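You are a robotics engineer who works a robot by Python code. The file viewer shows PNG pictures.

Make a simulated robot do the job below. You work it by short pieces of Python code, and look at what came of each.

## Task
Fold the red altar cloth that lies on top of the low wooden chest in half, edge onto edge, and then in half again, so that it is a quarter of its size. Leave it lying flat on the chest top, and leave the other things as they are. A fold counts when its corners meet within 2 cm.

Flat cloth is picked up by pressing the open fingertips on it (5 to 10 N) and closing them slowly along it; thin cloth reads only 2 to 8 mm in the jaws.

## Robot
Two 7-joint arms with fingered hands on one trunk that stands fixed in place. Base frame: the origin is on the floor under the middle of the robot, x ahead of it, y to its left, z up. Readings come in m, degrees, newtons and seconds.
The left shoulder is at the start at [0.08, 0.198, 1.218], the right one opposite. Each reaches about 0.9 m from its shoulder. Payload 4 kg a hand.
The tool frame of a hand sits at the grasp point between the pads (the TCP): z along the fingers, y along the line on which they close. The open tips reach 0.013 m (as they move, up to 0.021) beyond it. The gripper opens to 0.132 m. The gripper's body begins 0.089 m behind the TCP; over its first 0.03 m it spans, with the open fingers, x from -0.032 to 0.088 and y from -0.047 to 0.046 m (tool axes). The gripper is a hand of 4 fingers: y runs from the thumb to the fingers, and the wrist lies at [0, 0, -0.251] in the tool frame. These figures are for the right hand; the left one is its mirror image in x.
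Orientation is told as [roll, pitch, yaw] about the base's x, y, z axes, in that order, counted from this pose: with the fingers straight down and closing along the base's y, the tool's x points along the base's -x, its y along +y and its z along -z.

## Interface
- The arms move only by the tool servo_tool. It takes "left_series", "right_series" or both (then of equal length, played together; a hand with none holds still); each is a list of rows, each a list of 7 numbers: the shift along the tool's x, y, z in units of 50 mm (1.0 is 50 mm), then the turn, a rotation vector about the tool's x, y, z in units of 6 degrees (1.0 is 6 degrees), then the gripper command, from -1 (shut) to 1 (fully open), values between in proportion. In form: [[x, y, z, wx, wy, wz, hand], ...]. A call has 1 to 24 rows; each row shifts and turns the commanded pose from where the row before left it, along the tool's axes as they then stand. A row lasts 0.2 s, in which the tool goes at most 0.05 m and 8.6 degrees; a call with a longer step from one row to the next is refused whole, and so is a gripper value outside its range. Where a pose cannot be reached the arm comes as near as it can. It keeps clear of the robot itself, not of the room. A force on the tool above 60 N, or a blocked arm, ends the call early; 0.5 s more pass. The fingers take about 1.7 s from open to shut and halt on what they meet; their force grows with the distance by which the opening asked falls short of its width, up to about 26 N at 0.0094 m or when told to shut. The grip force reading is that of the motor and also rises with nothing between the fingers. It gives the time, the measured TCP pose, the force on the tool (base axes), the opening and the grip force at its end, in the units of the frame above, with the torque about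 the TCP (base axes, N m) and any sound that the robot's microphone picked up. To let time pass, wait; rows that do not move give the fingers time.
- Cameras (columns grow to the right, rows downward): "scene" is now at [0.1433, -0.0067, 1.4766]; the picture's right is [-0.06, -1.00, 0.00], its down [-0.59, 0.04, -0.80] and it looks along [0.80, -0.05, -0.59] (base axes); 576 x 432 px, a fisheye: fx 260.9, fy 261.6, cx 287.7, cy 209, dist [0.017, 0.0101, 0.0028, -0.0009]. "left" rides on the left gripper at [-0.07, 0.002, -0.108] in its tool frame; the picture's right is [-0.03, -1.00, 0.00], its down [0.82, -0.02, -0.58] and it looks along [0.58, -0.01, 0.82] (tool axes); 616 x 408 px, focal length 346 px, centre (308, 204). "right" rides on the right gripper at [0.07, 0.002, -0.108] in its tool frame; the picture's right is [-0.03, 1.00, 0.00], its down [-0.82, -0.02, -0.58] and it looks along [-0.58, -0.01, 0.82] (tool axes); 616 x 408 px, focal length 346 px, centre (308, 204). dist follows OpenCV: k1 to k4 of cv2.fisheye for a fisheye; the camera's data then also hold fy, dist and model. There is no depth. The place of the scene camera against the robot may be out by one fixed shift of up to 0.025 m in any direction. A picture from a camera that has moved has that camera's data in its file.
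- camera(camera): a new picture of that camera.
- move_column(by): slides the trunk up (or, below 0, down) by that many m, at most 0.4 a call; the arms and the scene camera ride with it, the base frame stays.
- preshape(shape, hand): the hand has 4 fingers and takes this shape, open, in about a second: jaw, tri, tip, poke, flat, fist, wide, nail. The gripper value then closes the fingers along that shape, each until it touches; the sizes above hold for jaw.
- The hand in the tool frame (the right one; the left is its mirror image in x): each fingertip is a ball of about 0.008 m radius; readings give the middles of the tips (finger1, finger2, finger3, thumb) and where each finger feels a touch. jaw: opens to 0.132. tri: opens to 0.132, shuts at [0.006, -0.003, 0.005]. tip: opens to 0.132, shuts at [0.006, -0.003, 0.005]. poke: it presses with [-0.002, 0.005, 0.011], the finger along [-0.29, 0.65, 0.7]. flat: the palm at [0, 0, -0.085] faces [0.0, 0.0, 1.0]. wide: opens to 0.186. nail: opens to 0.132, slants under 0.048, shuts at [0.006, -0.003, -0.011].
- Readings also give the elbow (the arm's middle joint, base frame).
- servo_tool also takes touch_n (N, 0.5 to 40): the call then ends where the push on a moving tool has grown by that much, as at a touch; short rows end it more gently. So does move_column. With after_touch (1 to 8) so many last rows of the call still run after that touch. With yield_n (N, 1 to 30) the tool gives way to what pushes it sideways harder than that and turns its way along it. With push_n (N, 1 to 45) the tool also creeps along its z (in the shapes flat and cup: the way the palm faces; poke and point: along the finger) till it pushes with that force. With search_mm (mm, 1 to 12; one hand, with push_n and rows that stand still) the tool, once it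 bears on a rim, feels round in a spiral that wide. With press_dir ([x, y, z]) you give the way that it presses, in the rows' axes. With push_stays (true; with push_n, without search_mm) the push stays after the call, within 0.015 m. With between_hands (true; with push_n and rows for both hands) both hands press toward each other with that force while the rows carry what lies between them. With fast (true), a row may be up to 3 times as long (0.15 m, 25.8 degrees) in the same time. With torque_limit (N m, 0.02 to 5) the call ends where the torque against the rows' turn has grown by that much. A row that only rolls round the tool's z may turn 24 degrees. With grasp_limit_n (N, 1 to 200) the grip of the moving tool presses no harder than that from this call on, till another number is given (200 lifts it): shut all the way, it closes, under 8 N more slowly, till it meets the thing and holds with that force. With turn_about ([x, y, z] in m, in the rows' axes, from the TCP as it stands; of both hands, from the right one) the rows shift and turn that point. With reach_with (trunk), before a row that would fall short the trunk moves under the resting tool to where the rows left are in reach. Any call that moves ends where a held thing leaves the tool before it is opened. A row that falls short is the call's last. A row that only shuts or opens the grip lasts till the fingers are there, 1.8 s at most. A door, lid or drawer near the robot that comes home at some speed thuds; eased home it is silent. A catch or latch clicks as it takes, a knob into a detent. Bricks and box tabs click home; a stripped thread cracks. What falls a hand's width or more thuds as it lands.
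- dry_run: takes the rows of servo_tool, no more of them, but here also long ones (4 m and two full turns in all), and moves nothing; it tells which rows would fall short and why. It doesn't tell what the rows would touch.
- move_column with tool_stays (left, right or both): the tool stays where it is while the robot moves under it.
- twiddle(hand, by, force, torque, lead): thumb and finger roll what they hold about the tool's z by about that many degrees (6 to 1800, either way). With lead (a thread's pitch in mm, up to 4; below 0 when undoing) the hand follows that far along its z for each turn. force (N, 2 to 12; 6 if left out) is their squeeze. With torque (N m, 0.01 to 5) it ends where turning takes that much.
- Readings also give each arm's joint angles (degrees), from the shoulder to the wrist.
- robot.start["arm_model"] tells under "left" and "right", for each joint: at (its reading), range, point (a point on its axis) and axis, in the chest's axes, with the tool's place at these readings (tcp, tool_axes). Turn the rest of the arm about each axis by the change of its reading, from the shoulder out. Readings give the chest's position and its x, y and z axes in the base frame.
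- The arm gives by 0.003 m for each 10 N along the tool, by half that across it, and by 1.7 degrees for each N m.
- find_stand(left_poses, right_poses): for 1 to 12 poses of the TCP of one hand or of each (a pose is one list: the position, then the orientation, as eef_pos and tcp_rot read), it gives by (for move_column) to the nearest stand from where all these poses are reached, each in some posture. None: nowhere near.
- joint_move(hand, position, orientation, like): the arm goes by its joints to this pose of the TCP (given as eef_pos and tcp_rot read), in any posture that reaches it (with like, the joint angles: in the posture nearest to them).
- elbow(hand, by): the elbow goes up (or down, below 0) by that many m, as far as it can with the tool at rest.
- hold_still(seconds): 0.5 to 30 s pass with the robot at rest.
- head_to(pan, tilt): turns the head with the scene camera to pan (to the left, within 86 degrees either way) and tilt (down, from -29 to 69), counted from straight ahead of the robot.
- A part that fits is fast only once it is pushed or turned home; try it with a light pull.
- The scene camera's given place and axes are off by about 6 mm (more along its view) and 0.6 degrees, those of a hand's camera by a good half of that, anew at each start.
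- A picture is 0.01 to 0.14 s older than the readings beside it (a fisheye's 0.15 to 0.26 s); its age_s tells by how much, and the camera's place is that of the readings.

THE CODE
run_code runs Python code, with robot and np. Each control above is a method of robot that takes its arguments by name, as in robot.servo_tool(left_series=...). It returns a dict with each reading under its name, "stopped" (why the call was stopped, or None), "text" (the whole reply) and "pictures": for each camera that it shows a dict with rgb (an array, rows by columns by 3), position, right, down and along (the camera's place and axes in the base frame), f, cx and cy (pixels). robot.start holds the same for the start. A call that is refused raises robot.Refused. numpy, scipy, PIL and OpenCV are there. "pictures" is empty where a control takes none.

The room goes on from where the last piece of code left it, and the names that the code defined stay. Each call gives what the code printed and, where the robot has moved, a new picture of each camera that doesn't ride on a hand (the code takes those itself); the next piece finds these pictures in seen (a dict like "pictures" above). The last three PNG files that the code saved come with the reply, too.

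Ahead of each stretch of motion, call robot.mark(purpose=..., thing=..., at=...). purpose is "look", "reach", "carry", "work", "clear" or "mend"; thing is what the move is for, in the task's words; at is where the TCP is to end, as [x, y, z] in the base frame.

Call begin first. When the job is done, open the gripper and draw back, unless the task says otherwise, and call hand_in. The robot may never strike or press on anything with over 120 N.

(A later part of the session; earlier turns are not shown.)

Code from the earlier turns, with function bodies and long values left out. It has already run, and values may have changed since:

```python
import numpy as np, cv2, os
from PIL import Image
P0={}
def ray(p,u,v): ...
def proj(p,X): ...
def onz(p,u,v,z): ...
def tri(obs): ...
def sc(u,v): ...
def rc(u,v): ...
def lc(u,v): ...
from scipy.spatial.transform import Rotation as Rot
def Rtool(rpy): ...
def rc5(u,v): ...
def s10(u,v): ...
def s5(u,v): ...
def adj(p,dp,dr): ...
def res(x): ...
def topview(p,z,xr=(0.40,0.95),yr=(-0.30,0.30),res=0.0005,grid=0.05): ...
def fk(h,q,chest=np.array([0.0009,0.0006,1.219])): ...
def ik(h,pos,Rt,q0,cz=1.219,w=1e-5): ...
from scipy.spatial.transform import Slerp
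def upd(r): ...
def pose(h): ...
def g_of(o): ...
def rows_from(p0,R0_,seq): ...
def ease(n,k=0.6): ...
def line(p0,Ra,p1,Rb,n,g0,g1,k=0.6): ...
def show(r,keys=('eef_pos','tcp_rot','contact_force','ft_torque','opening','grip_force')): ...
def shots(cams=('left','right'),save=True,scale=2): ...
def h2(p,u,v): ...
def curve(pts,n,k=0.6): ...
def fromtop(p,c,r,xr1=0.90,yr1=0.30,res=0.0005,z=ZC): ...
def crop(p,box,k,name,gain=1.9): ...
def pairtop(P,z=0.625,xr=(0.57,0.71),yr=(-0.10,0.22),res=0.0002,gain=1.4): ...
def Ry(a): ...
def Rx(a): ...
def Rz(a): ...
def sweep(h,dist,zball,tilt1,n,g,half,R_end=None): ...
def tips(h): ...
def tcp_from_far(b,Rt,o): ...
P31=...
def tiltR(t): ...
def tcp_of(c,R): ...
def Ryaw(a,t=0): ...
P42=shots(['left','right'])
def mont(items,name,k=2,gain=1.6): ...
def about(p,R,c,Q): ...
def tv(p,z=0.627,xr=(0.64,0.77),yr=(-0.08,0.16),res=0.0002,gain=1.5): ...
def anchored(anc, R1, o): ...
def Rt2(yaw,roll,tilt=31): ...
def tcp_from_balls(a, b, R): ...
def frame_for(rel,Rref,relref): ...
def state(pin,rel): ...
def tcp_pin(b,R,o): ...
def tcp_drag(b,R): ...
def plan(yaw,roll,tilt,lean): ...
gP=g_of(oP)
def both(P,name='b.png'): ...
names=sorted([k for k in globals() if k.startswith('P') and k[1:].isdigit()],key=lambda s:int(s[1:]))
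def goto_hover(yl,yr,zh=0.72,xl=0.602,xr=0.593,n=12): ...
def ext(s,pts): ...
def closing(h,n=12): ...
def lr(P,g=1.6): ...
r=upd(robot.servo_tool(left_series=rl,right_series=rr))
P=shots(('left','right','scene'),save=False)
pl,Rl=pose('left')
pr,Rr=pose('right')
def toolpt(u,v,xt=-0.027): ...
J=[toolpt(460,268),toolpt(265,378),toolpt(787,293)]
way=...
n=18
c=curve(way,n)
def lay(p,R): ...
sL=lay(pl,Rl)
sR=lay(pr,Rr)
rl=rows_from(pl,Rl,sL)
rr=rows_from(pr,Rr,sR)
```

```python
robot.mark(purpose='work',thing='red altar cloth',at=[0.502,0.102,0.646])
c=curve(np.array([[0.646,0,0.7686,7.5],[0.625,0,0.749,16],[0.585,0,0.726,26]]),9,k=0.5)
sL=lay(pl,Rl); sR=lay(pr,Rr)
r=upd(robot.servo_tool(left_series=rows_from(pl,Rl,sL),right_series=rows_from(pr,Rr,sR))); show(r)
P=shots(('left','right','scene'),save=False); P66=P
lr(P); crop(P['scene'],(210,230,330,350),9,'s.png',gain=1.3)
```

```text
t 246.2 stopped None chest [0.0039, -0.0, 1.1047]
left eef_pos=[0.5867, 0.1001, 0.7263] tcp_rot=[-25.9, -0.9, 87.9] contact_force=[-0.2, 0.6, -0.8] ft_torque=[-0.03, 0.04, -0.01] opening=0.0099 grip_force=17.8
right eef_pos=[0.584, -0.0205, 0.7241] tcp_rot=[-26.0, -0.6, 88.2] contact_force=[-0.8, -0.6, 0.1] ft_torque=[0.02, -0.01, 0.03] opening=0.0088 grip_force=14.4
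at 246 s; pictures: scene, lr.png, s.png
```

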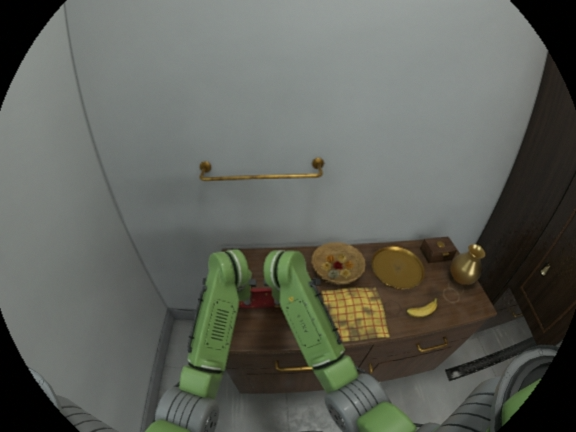

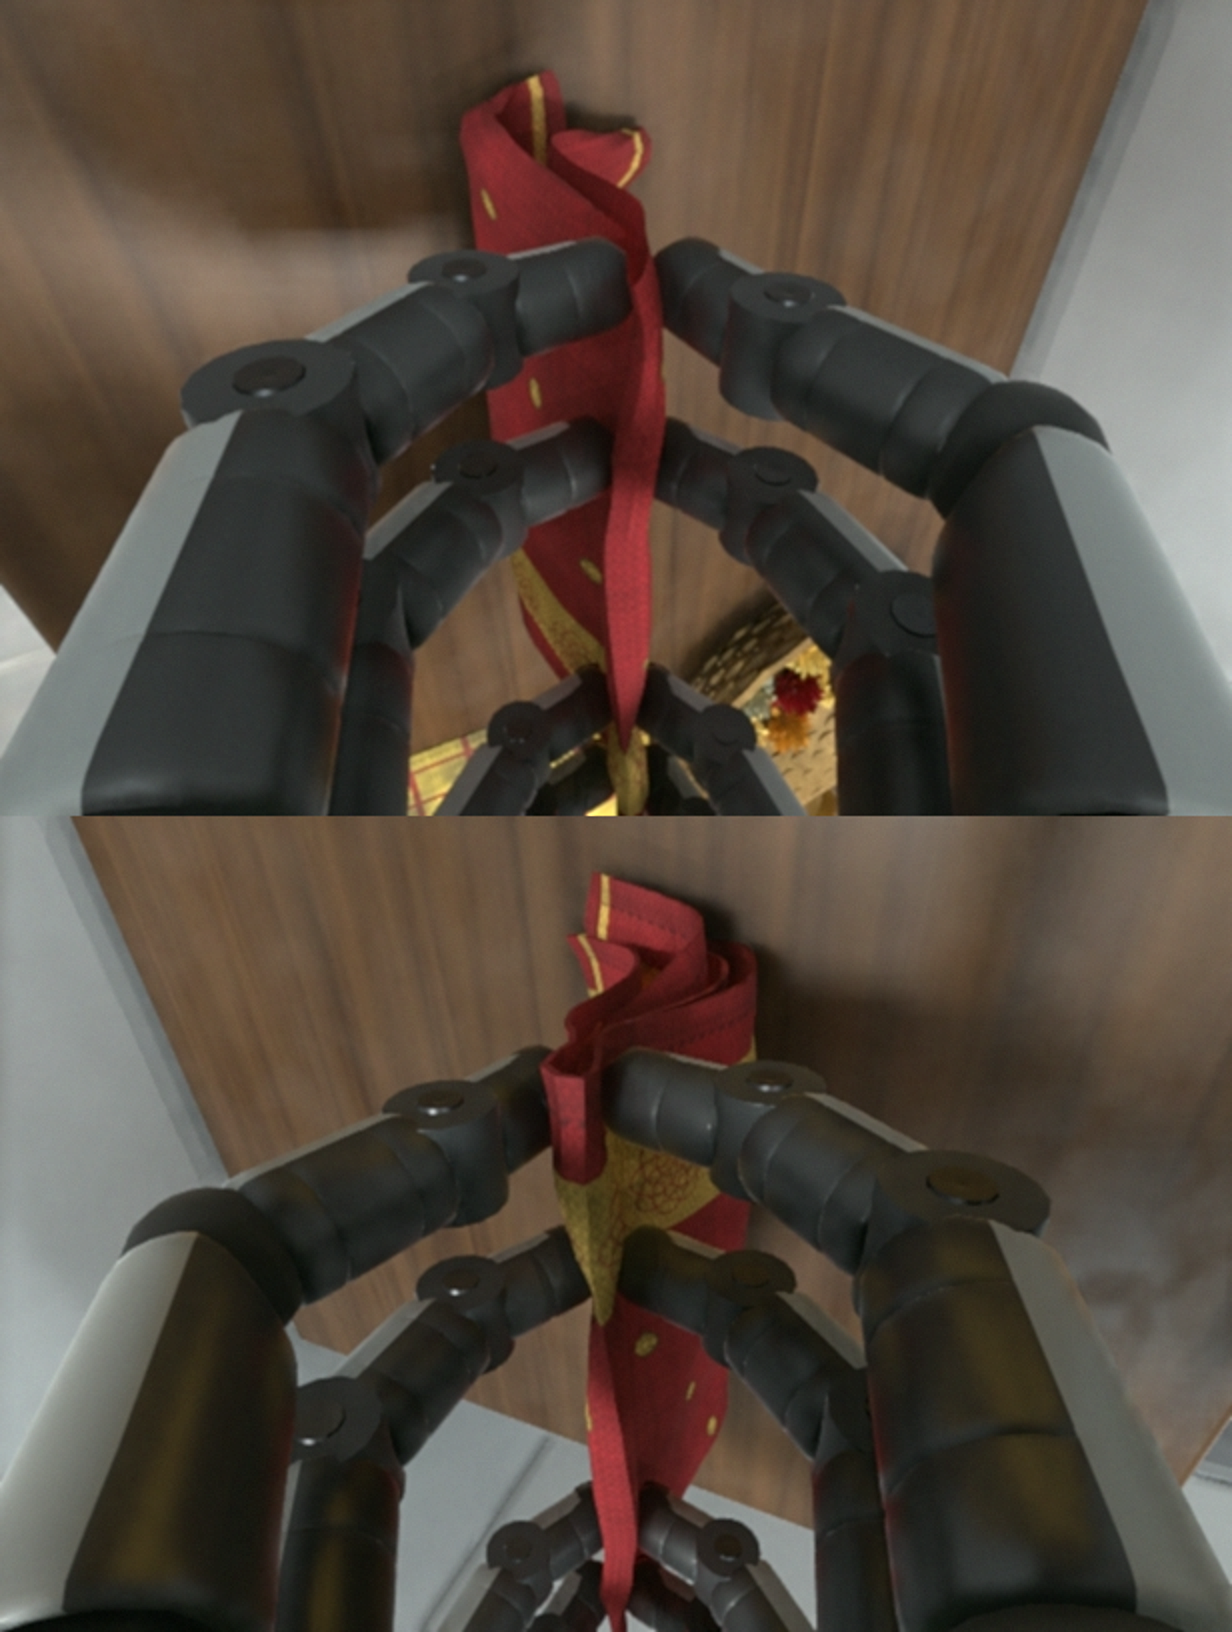

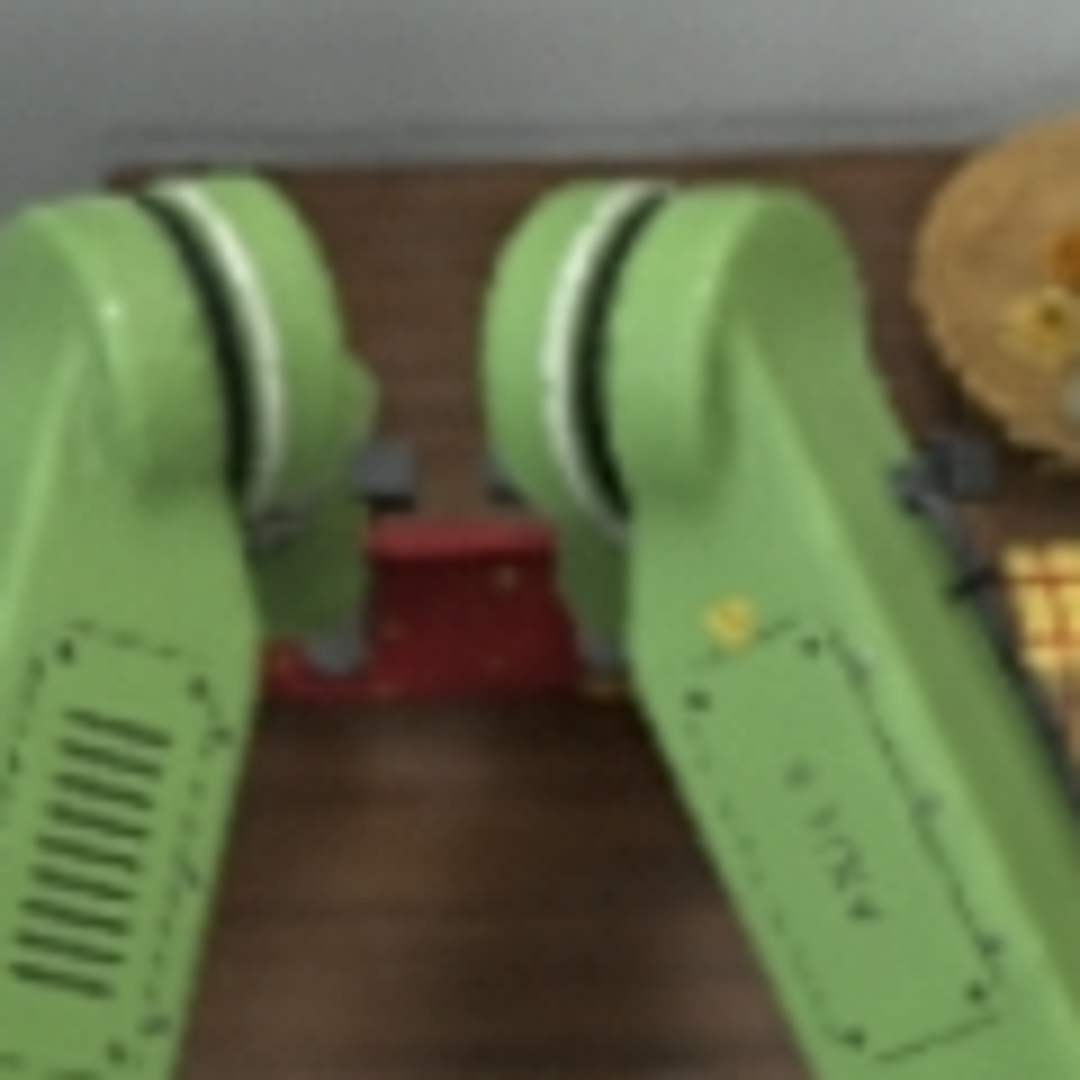

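```python
for nm,h,u,v in [('A','right',570,938-816),('B','right',595,873-816),('near hem bend','right',752,950-816),('crease near','left',548,72),('crease far','left',648,135)]:
    print(nm,onz(P[h],u/2-0.5,v/2-0.5,0.625).round(4))
crop(P['right'],(250,0,400,150),8,'c.png',gain=2.3)
crop(P['left'],(215,20,365,170),8,'a.png',gain=2.0)
```

```text
A [ 0.6475 -0.0425  0.625 ]
B [ 0.6372 -0.0606  0.625 ]
near hem bend [ 0.59  -0.042  0.625]
crease near [0.6154 0.1365 0.625 ]
crease far [0.6471 0.116  0.625 ]
at 246 s; pictures: c.png, a.png
```

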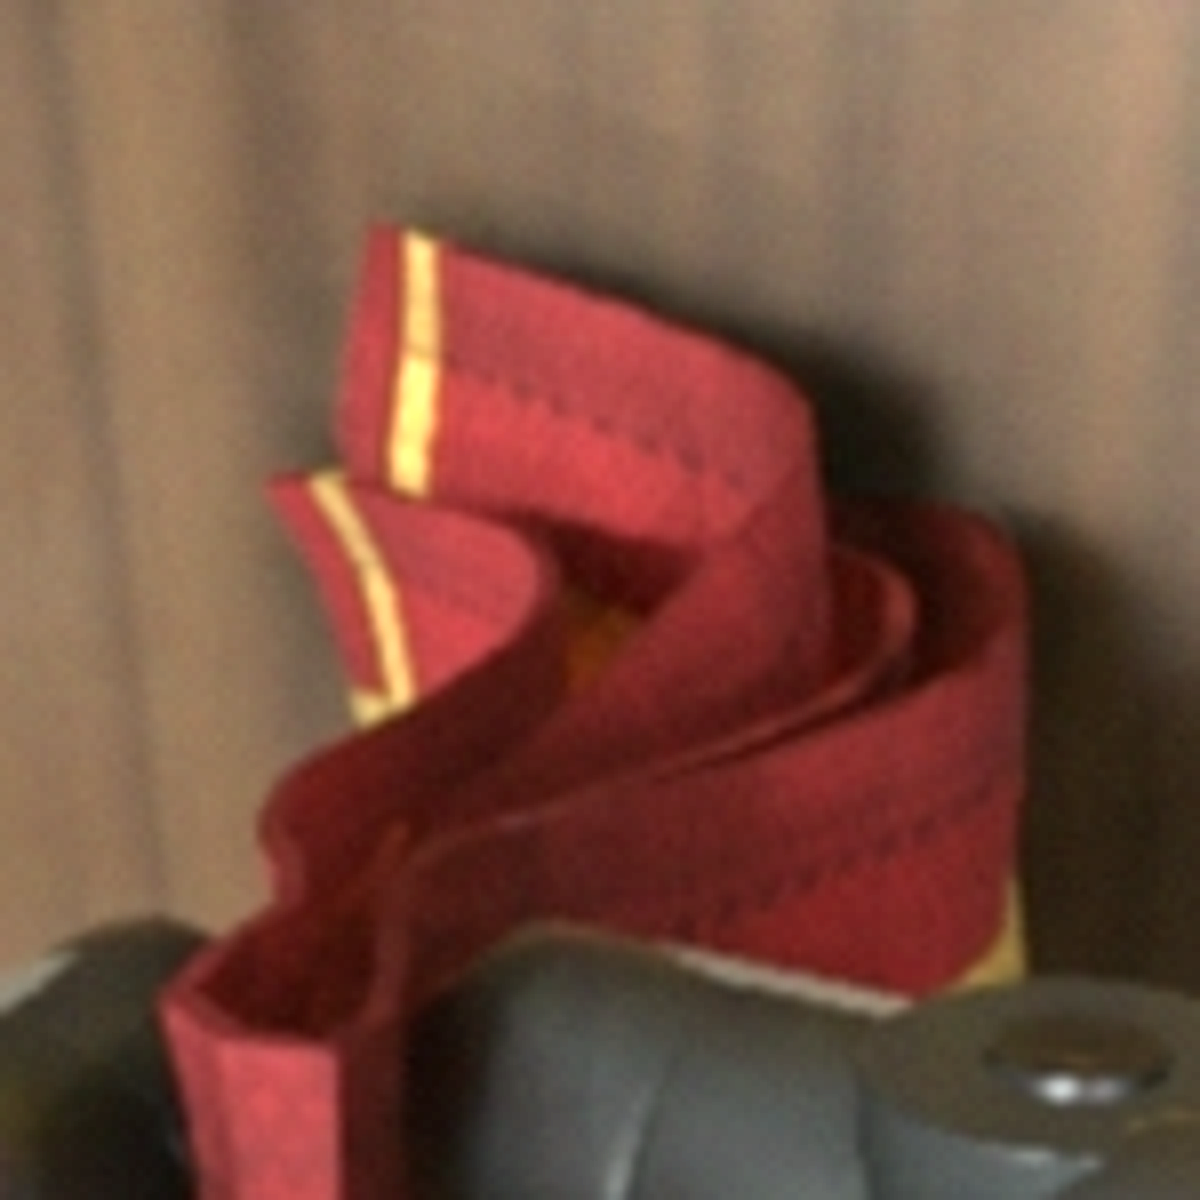

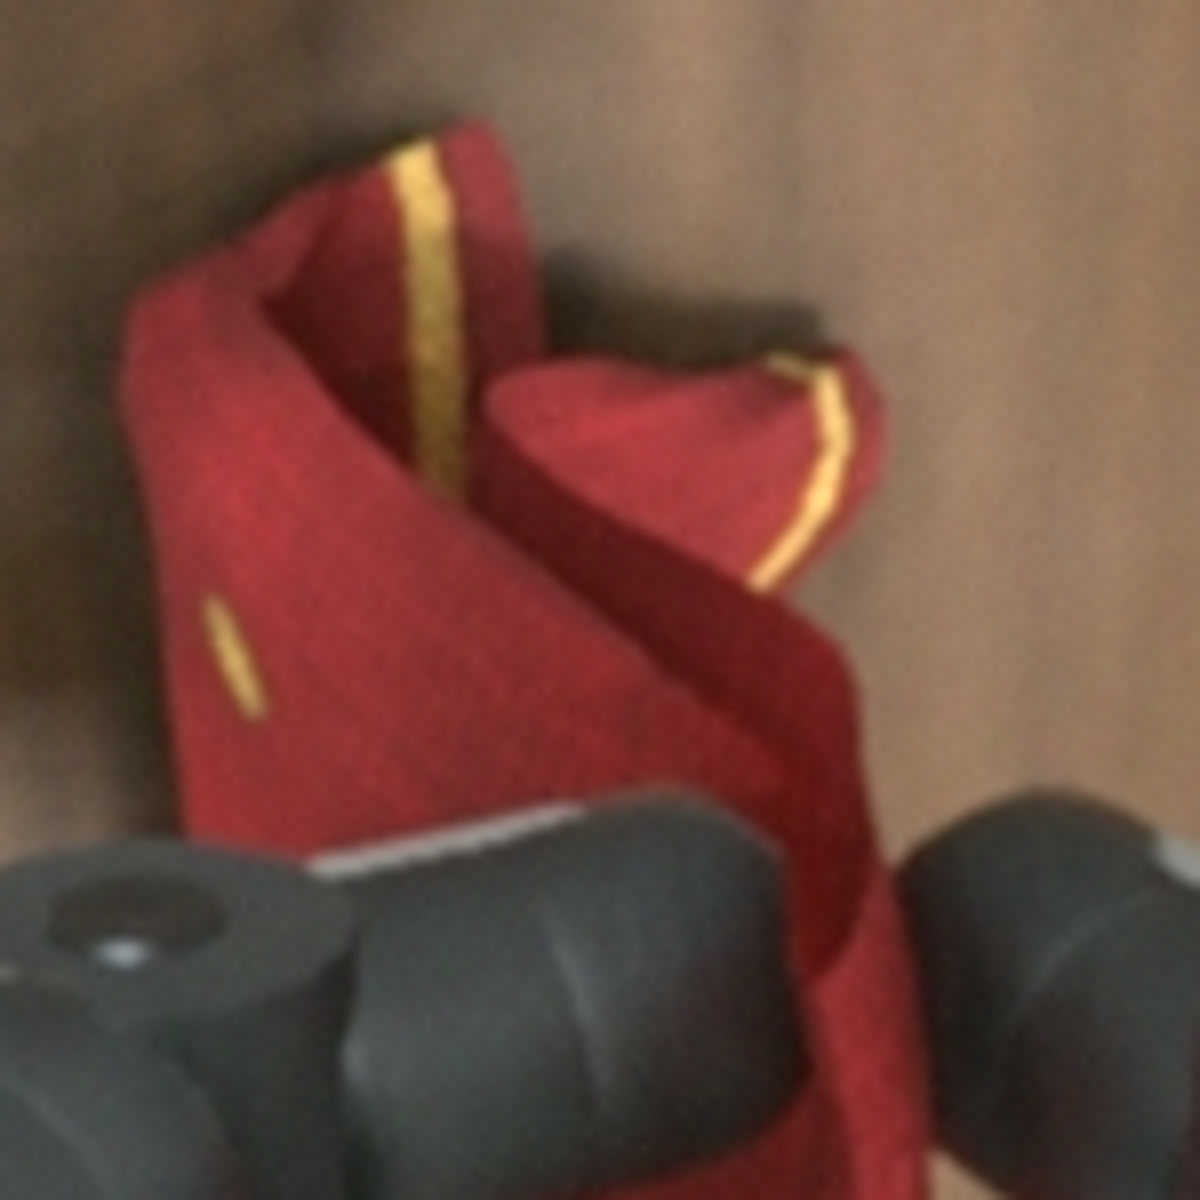

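```python
pl,Rl=pose('left'); pr,Rr=pose('right')
robot.mark(purpose='work',thing='red altar cloth',at=[0.484,0.113,0.644])
c=curve(np.array([[0,0,0,0],[-0.035,0.004,-0.020,7],[-0.070,0.009,-0.049,13],[-0.090,0.0115,-0.069,17],[-0.102,0.012,-0.080,19]]),13,k=0.5)
sL=[(pl+q[:3]+np.array([-0.002,0,-0.002])*i/12,Ry(-q[3])@Rl,-1) for i,q in enumerate(c)]; sR=[(pr+q[:3],Ry(-q[3])@Rr,-1) for q in c]
rl=rows_from(pl,Rl,sL); rr=rows_from(pr,Rr,sR)
d=robot.dry_run(left_series=rl,right_series=rr); print(d['text'])
if d['text'].startswith('every'):
    r=upd(robot.servo_tool(left_series=rl,right_series=rr)); show(r)
    print(tips('left').round(4)); print(tips('right').round(4))
    P=shots(('left','right','scene'),save=False); P67=P
    lr(P); crop(P['scene'],(210,250,330,370),9,'s.png',gain=1.3)
    a=tv(P['left'],z=0.628,xr=(0.45,0.68),yr=(-0.08,0.17),res=0.0003); b=tv(P['right'],z=0.628,xr=(0.45,0.68),yr=(-0.08,0.17),res=0.0003)
    Image.fromarray(np.hstack([a,b])).save('a.png')
```

```text
every row is in reach
left fingertips at the last pose, as now bent (base frame): [[0.48, 0.13, 0.636], [0.477, 0.095, 0.634], [0.489, 0.094, 0.645], [0.492, 0.131, 0.647]]
right fingertips at the last pose, as now bent (base frame): [[0.479, -0.027, 0.638], [0.479, 0.009, 0.638], [0.491, 0.008, 0.649], [0.492, -0.029, 0.65]]
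t 250.1 stopped None chest [0.0012, -0.0005, 1.105]
left eef_pos=[0.4822, 0.1135, 0.6423] tcp_rot=[-44.9, -1.7, 88.2] contact_force=[0.0, -0.9, 0.1] ft_torque=[0.0, -0.01, 0.0] opening=0.0096 grip_force=17.4
right eef_pos=[0.4816, -0.0096, 0.6457] tcp_rot=[-44.8, -1.1, 88.4] contact_force=[-0.2, 0.9, -0.5] ft_torque=[0.0, 0.03, -0.01] opening=0.0088 grip_force=15.4
[[0.4807 0.1325 0.6367]
 [0.4798 0.0954 0.6357]
 [0.4905 0.095  0.6454]
 [0.4929 0.132  0.6464]]
[[ 0.4779 -0.0275  0.6379]
 [ 0.4788  0.0084  0.6381]
 [ 0.49    0.0081  0.6486]
 [ 0.4907 -0.0286  0.6497]]
at 250 s; pictures: scene, lr.png, s.png, a.png
```

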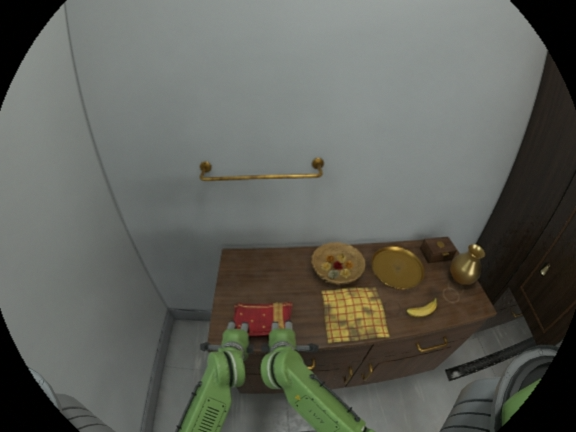

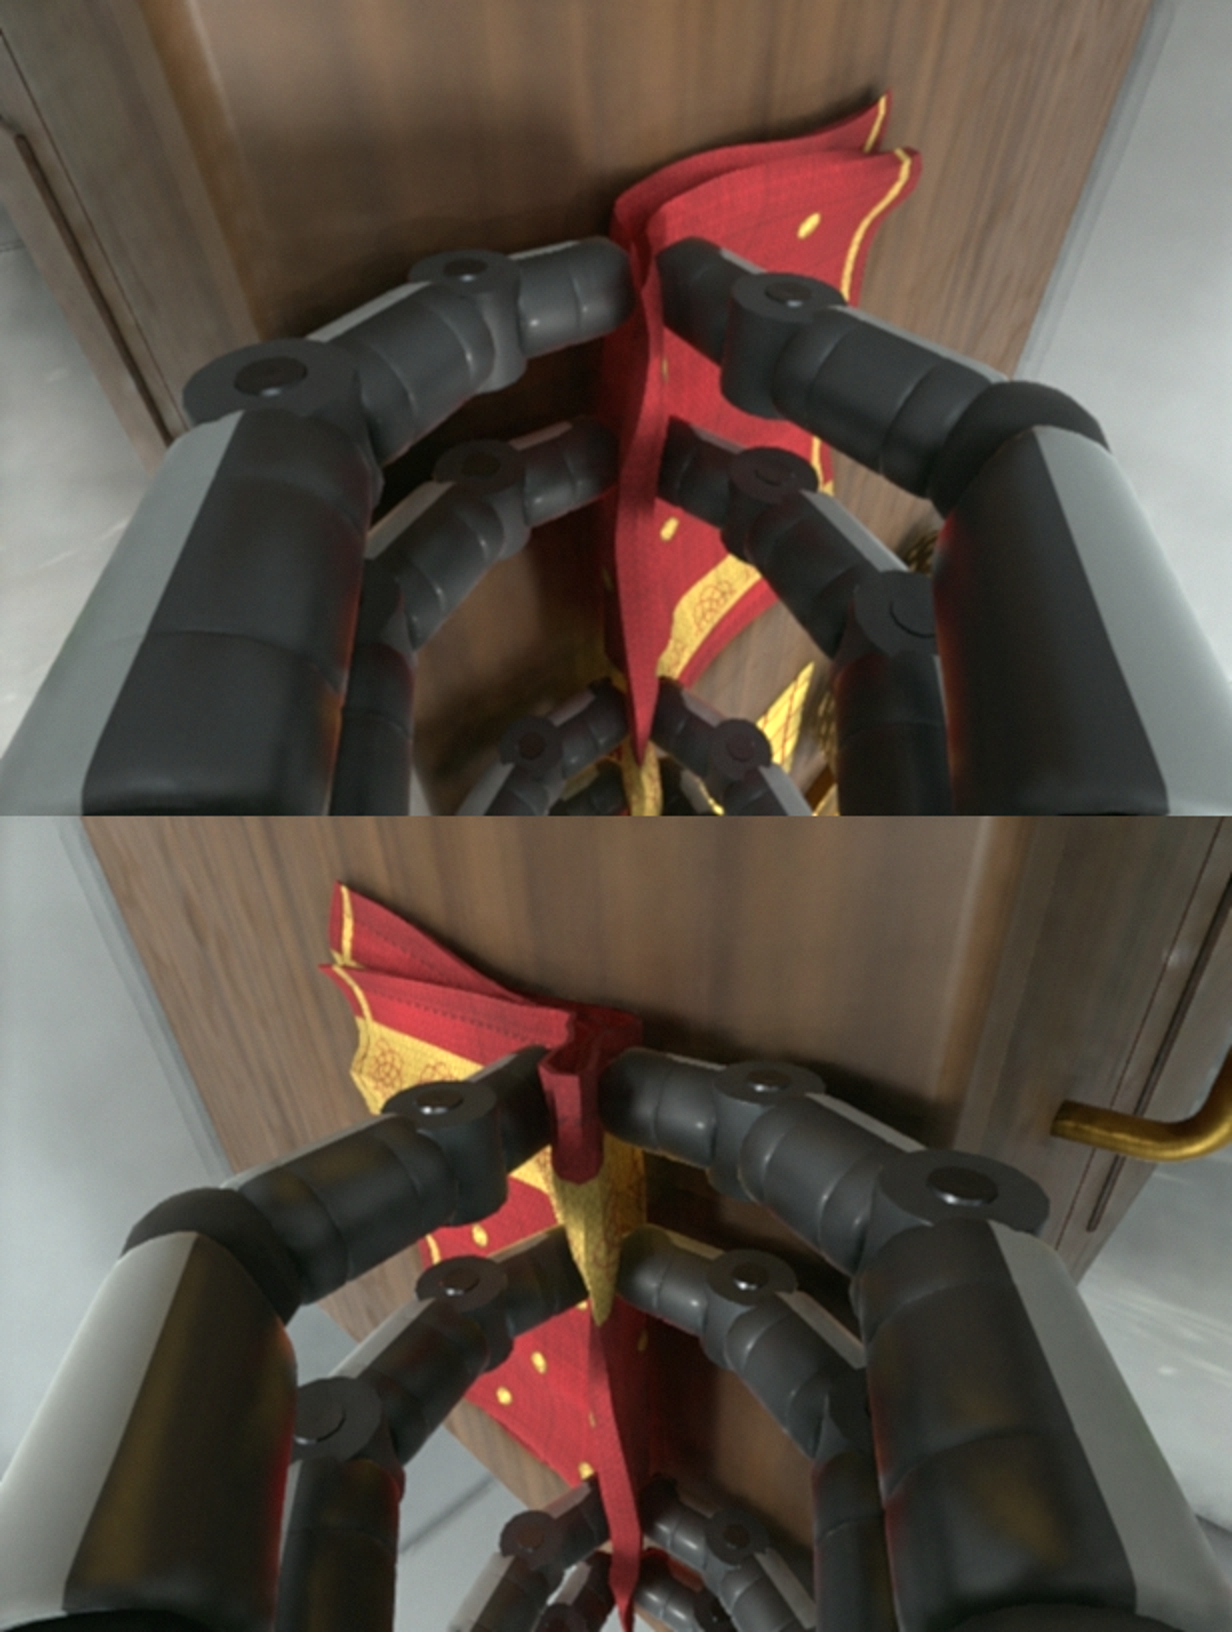

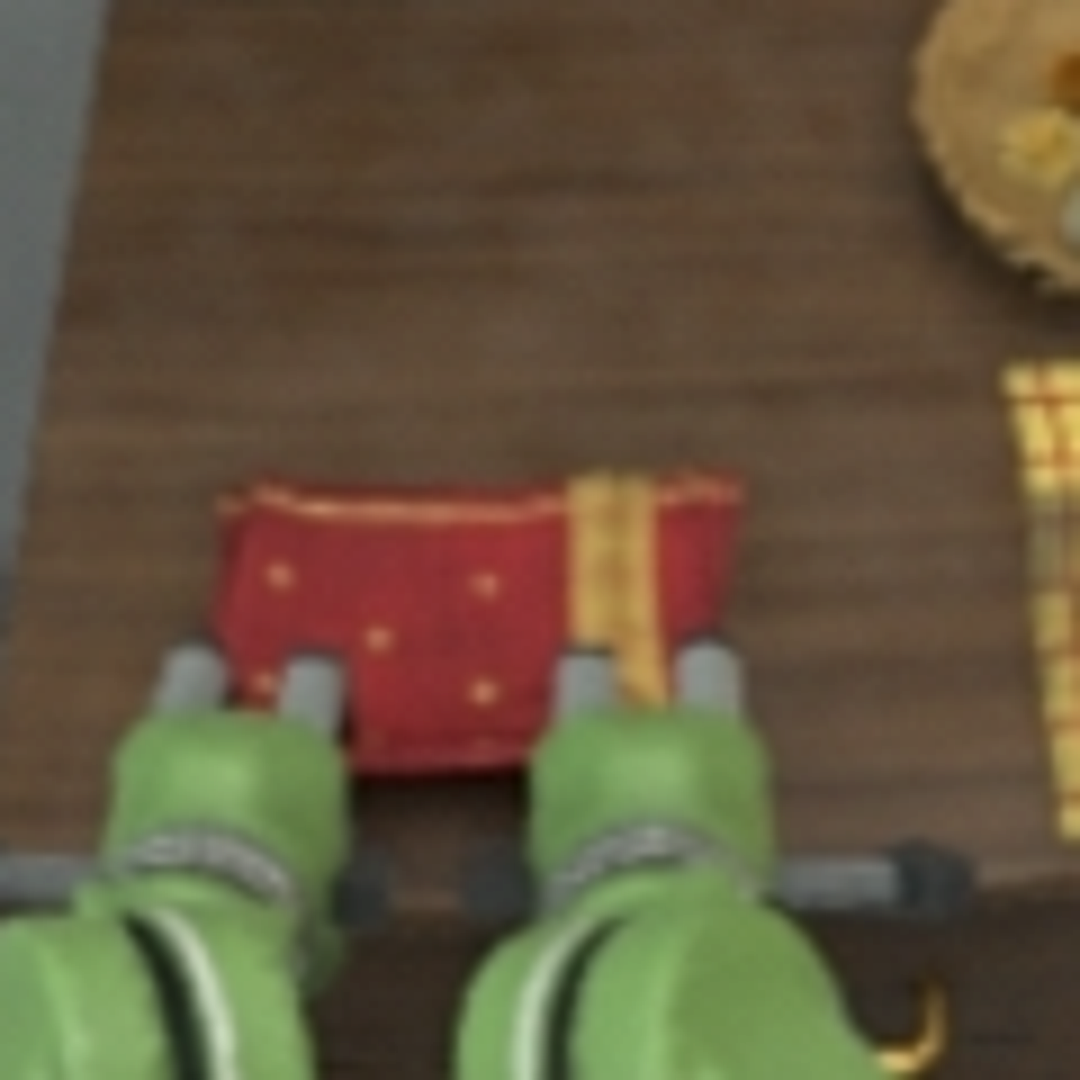

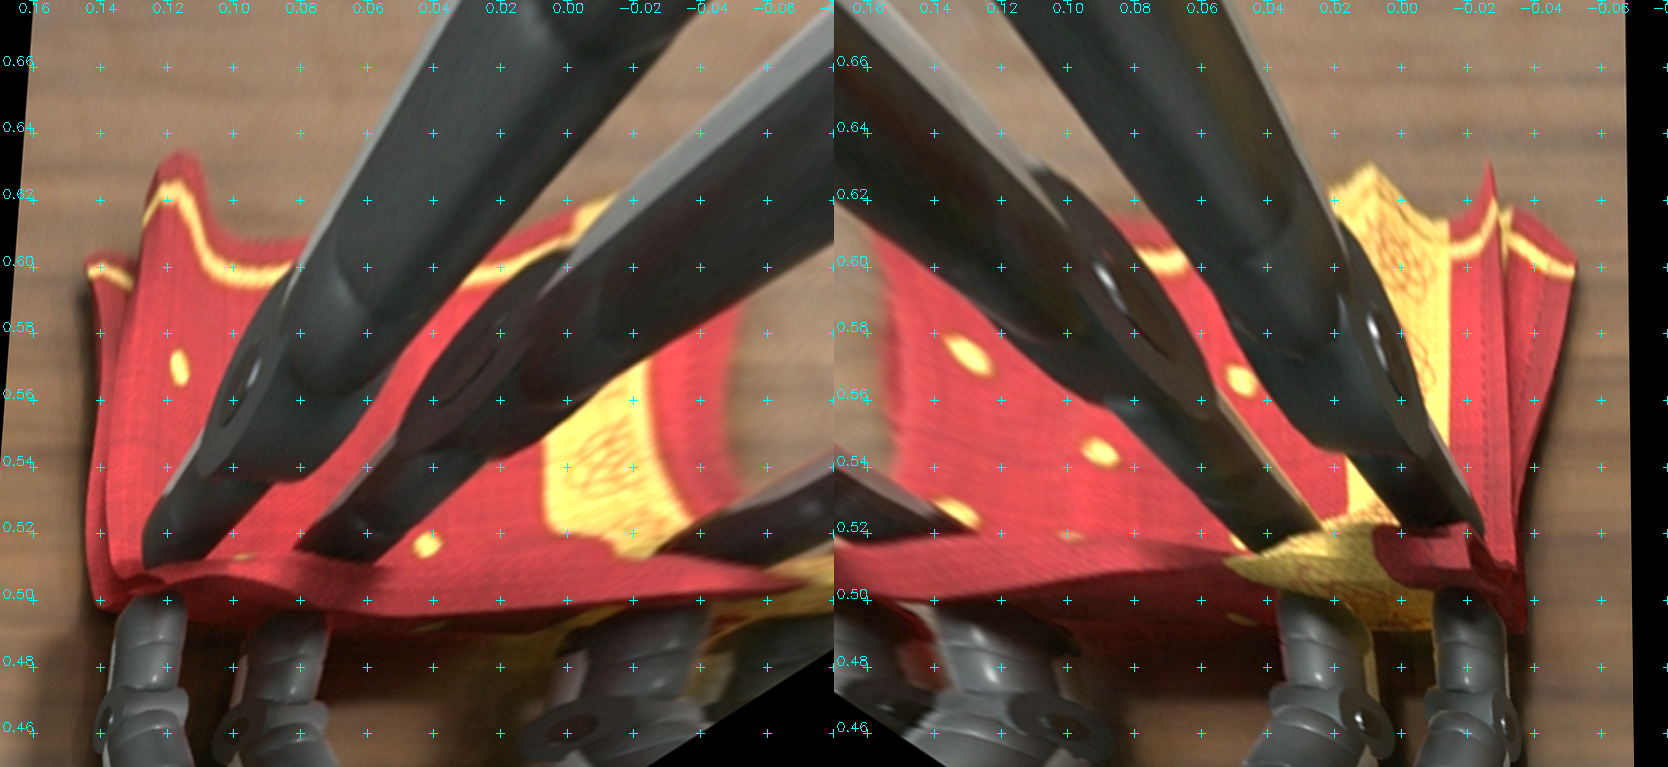

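```python
for k in names[:42]:
    v=globals()[k]
    print(k,{c:np.round(v[c]['position'],2).tolist() for c in v if isinstance(v[c],dict)} if isinstance(v,dict) else type(v))
```

```text
P0 {'left': [0.49, 0.18, 0.92], 'right': [0.24, -0.07, 0.98], 'scene': [0.14, -0.01, 1.48]}
P1 {'left': [0.54, 0.25, 0.78], 'right': [0.52, -0.12, 0.79]}
P2 {'left': [0.54, 0.25, 0.74], 'right': [0.53, -0.12, 0.74]}
P3 {'left': [0.37, 0.25, 0.79], 'right': [0.35, -0.11, 0.8], 'scene': [0.14, -0.01, 1.37]}
P4 {'left': [0.58, 0.24, 0.78], 'right': [0.57, -0.12, 0.78], 'scene': [0.15, -0.01, 1.37]}
P5 {'left': [0.62, 0.24, 0.75], 'right': [0.59, -0.12, 0.75]}
P6 {'left': [0.64, 0.24, 0.75], 'right': [0.62, -0.13, 0.75]}
P7 {'left': [0.67, 0.24, 0.75], 'right': [0.65, -0.13, 0.75]}
P8 {'left': [0.68, 0.24, 0.75], 'right': [0.66, -0.13, 0.74]}
P9 {'left': [0.62, 0.24, 0.75], 'right': [0.61, -0.12, 0.75]}
P10 {'left': [0.63, 0.24, 0.74], 'right': [0.62, -0.13, 0.74]}
P11 {'left': [0.66, 0.24, 0.75], 'right': [0.62, -0.13, 0.75]}
P12 {'left': [0.67, 0.24, 0.75], 'right': [0.65, -0.13, 0.75]}
P13 {'left': [0.67, 0.24, 0.75], 'right': [0.63, -0.12, 0.8]}
P14 {'left': [0.65, 0.24, 0.78], 'right': [0.63, -0.12, 0.8]}
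P15 {'left': [0.66, 0.23, 0.84], 'right': [0.63, -0.12, 0.8]}
P16 {'left': [0.66, 0.23, 0.84], 'right': [0.63, -0.12, 0.75]}
P17 {'left': [0.66, 0.23, 0.84], 'right': [0.63, -0.12, 0.75]}
P18 {'left': [0.39, 0.24, 0.78], 'right': [0.63, -0.13, 0.8]}
P19 {'left': [0.67, 0.23, 0.79], 'right': [0.62, -0.13, 0.78]}
P20 {'left': [0.58, 0.24, 0.8], 'right': [0.62, -0.13, 0.78]}
P21 {'left': [0.58, 0.24, 0.75]}
P22 {'left': [0.54, 0.24, 0.75], 'right': [0.62, -0.13, 0.78]}
P23 {'left': [0.53, 0.31, 0.79], 'right': [0.53, -0.04, 0.74]}
P24 {'left': [0.52, 0.34, 0.83], 'right': [0.53, -0.04, 0.74]}
P25 {'left': [0.62, 0.26, 0.79], 'right': [0.65, -0.09, 0.78]}
P26 {'left': [0.62, 0.26, 0.74], 'right': [0.65, -0.09, 0.74]}
P27 {'left': [0.62, 0.26, 0.75], 'right': [0.65, -0.09, 0.75]}
P28 {'left': [0.62, 0.26, 0.75]}
P29 {'left': [0.62, 0.26, 0.74]}
P30 {'left': [0.63, 0.25, 0.82], 'right': [0.66, -0.1, 0.82]}
P31 {'left': [0.66, 0.23, 1.06], 'right': [0.66, -0.13, 1.08], 'scene': [0.15, -0.01, 1.37]}
P32 {'left': [0.48, 0.23, 0.87], 'right': [0.48, -0.13, 0.88], 'scene': [0.14, -0.01, 1.37]}
P33 {'left': [0.52, 0.24, 0.77], 'right': [0.54, -0.11, 0.77], 'scene': [0.14, -0.01, 1.37]}
P34 {'left': [0.52, 0.24, 0.77], 'right': [0.54, -0.11, 0.77], 'scene': [0.14, -0.01, 1.37]}
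P35 {'left': [0.57, 0.24, 0.75], 'right': [0.6, -0.12, 0.75]}
P36 {'left': [0.6, 0.24, 0.75], 'right': [0.62, -0.12, 0.74]}
P37 {'left': [0.63, 0.24, 0.81], 'right': [0.64, -0.12, 0.81]}
P38 {'left': [0.6, 0.24, 0.81], 'right': [0.64, -0.12, 0.81]}
P39 {'left': [0.54, 0.24, 0.74], 'right': [0.64, -0.12, 0.81]}
P40 {'left': [0.6, 0.24, 0.81], 'right': [0.64, -0.12, 0.81]}
P41 {'left': [0.63, 0.11, 0.74], 'right': [0.6, -0.22, 0.85], 'scene': [0.15, -0.01, 1.37]}
at 250 s; pictures: none, as the robot has not moved
```

```python
def tvg(p,z,xr,yr,res,gain=1.4,grid=0.02): return np.clip(topview(p,z,xr=xr,yr=yr,res=res,grid=grid)*float(gain),0,255).astype(np.uint8)
a=tvg(P0['left'],0.622,(0.42,0.88),(-0.16,0.24),0.0005,grid=0.04); b=tvg(P0['scene'],0.622,(0.42,0.88),(-0.16,0.24),0.0005,grid=0.04)
Image.fromarray(np.hstack([a,b])).save('a.png')
a=tvg(P31['left'],0.624,(0.55,0.88),(-0.16,0.24),0.0005,grid=0.04); b=tvg(P31['right'],0.624,(0.55,0.88),(-0.16,0.24),0.0005,grid=0.04)
c=tvg(P42['left'],0.624,(0.45,0.78),(-0.16,0.24),0.0005,grid=0.04); d=tvg(P42['right'],0.624,(0.45,0.78),(-0.16,0.24),0.0005,grid=0.04)
Image.fromarray(np.vstack([np.hstack([a,b]),np.hstack([c,d])])).save('b.png')
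crop(P['right'],(140,20,340,180),7,'c.png',gain=1.8)
```

```text
at 250 s; pictures: a.png, b.png, c.png
```

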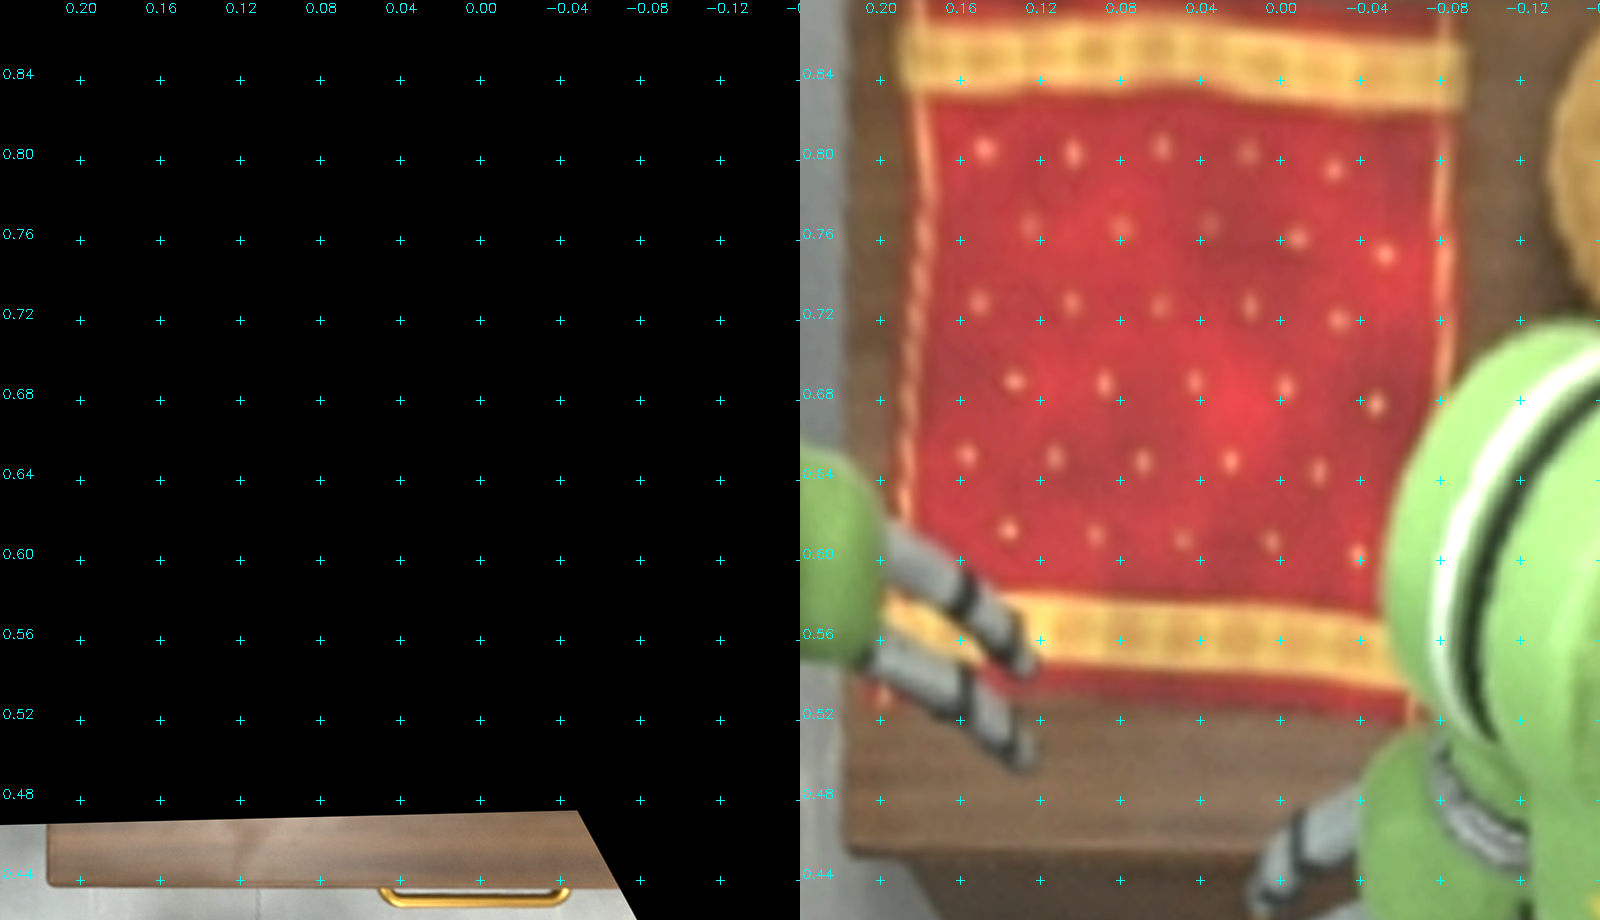

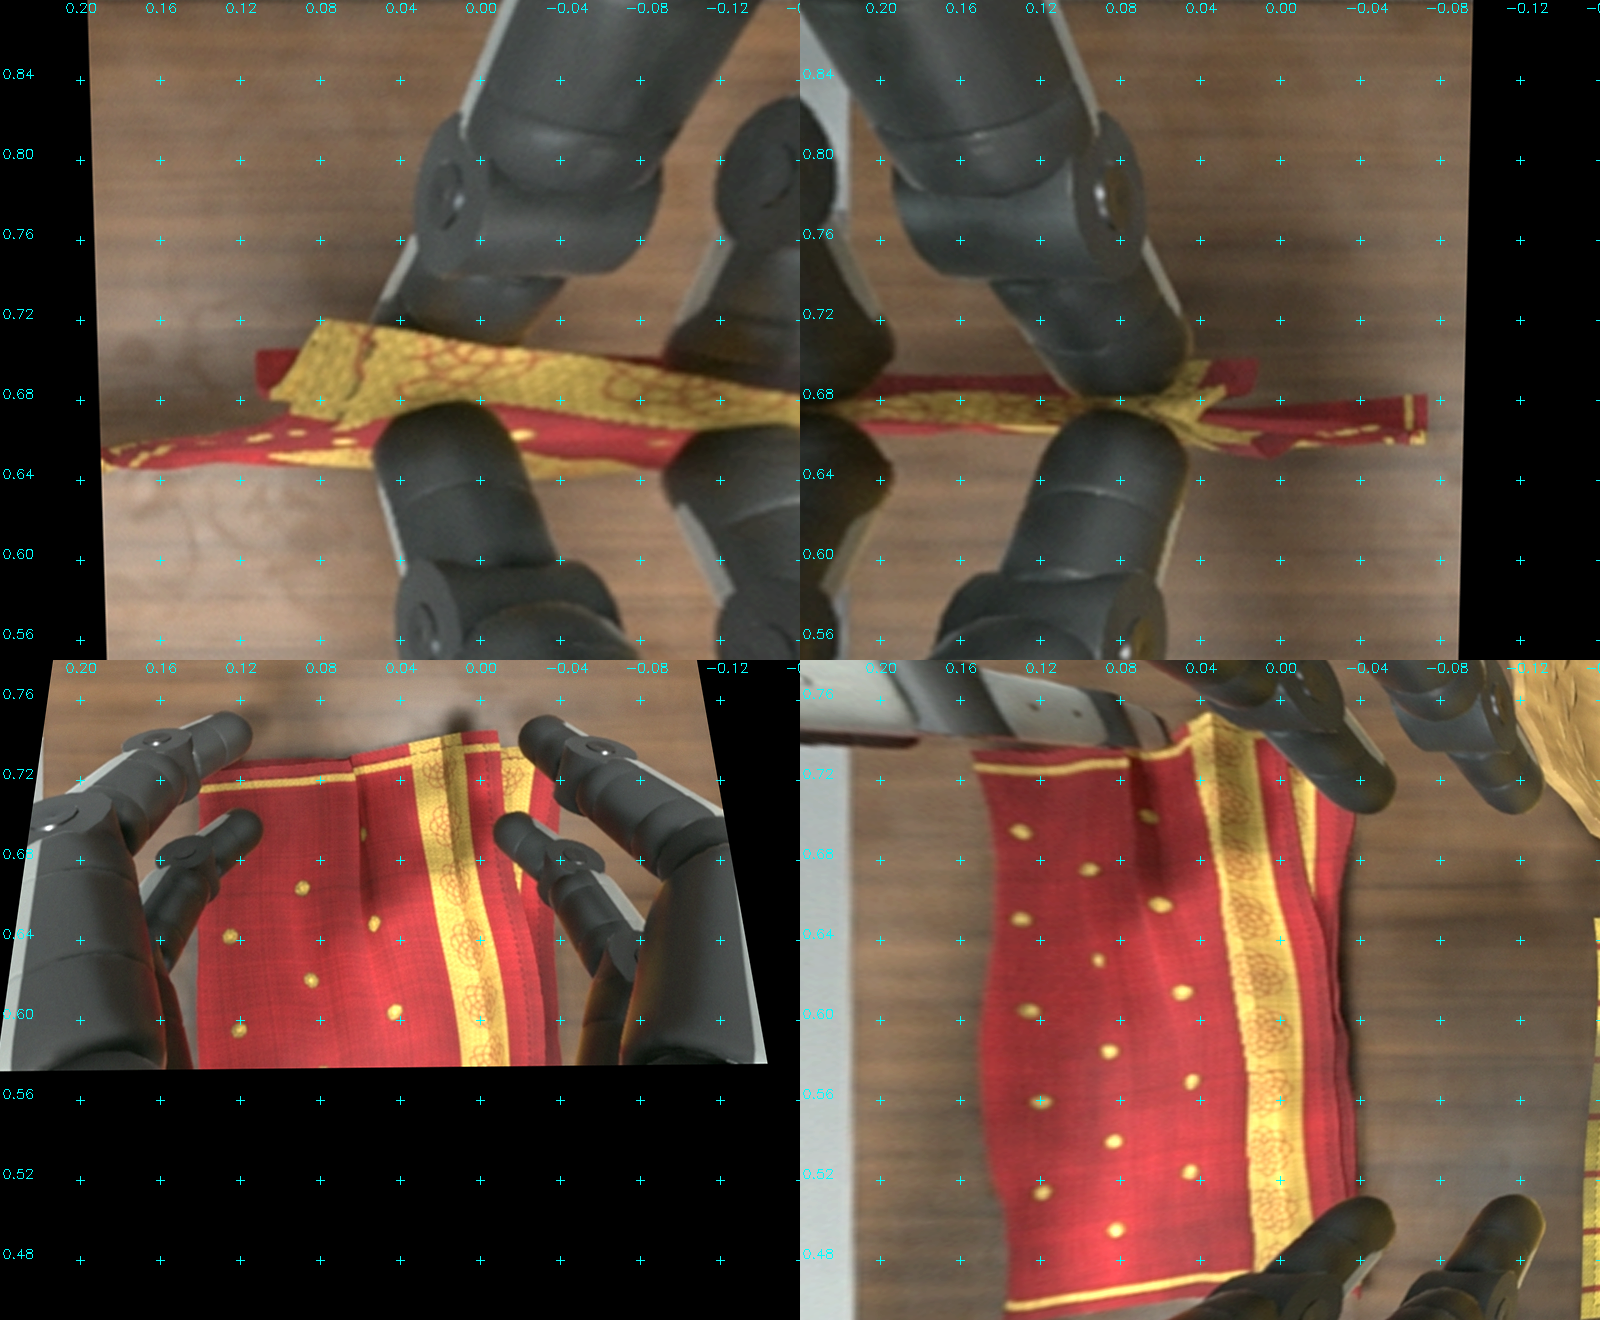

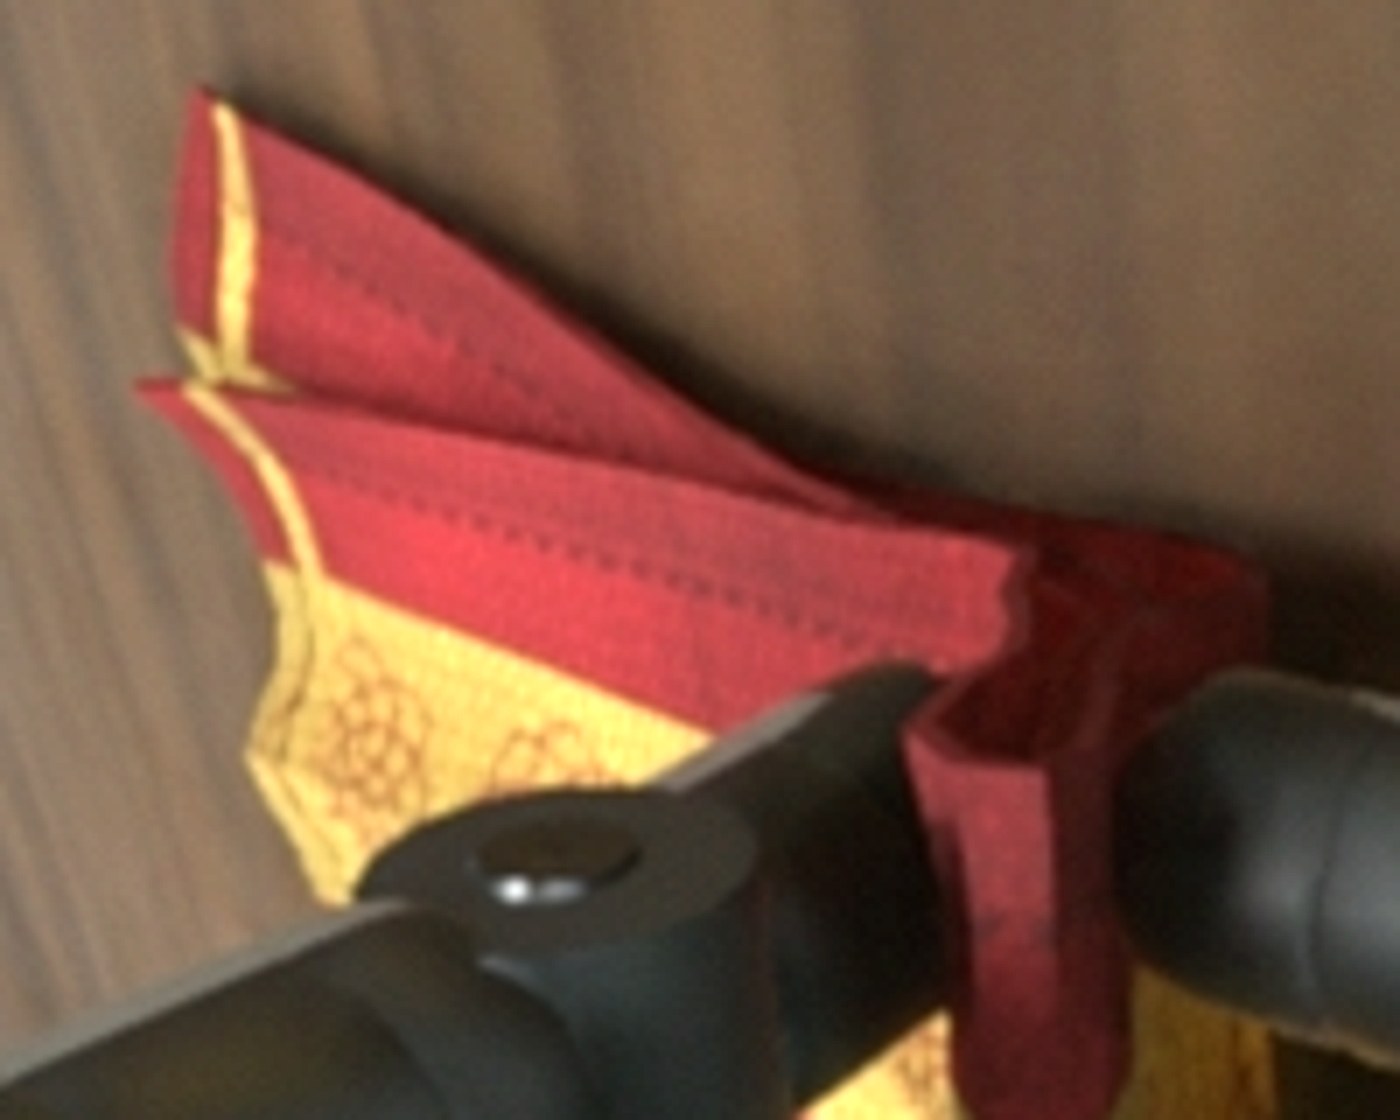

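```python
pr,Rr=pose('right')
print('B',onz(P['right'],338/2-0.5,(881-816)/2-0.5,0.622).round(4))
RB=Rz(-8)@Rx(38)@Rtool([0,0,88])
up=Rr@np.array([0,-1,0])   # towards the far, upper fingers
print(up.round(2))
o3=0.036; g3=g_of(o3)
p1=pr+up*0.014+np.array([-0.002,0,-0.001])
p2=p1+np.array([-0.028,-0.002,0.002])
hb=tcp_from_balls([0.578,-0.046,0.668],[0.598,-0.050,0.668],RB)
print(hb)
robot.mark(purpose='clear',thing='red altar cloth',at=list(p2))
seq=line(pr,Rr,p1,Rr,4,g_of(0.006),g3,k=0.3)+line(p1,Rr,p2,Rr,3,g3,g3,k=0.3)
n=14
pts=curve([p2,p2+np.array([-0.002,-0.02,0.025]),np.array([0.52,-0.055,0.70]),hb],n); e=ease(n,0.6)
sl=Slerp([0,1],Rot.from_matrix([Rr,RB]))
seq2=[(pts[i],sl(min(e[i],1)).as_matrix(),g3+(gP-g3)*e[i]) for i in range(n)]
rows=rows_from(pr,Rr,seq+seq2)
print(len(rows),np.max(np.linalg.norm(np.array(rows)[:,3:6],axis=1))*6)
print(robot.dry_run(right_series=rows)['text'])
```

```text
B [ 0.6142 -0.0514  0.622 ]
[ 0.71 -0.03  0.7 ]
[ 0.5902 -0.0371  0.683 ]
21 5.248511198744284
right hand would fall short: row 18, 19, 20, 21 (row 18: joint 3, 5 at its end (1 is at the shoulder); short by 0.008 m and 3.0 degrees; another posture of the arm reaches the last pose; with reach_with the robot looks for a place from which the rows are in reach)
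right fingertips at the last pose, as now bent (base frame): [[0.582, -0.048, 0.671], [0.586, -0.02, 0.692], [0.602, -0.022, 0.691], [0.598, -0.051, 0.668]]
at 251 s; pictures: scene
```

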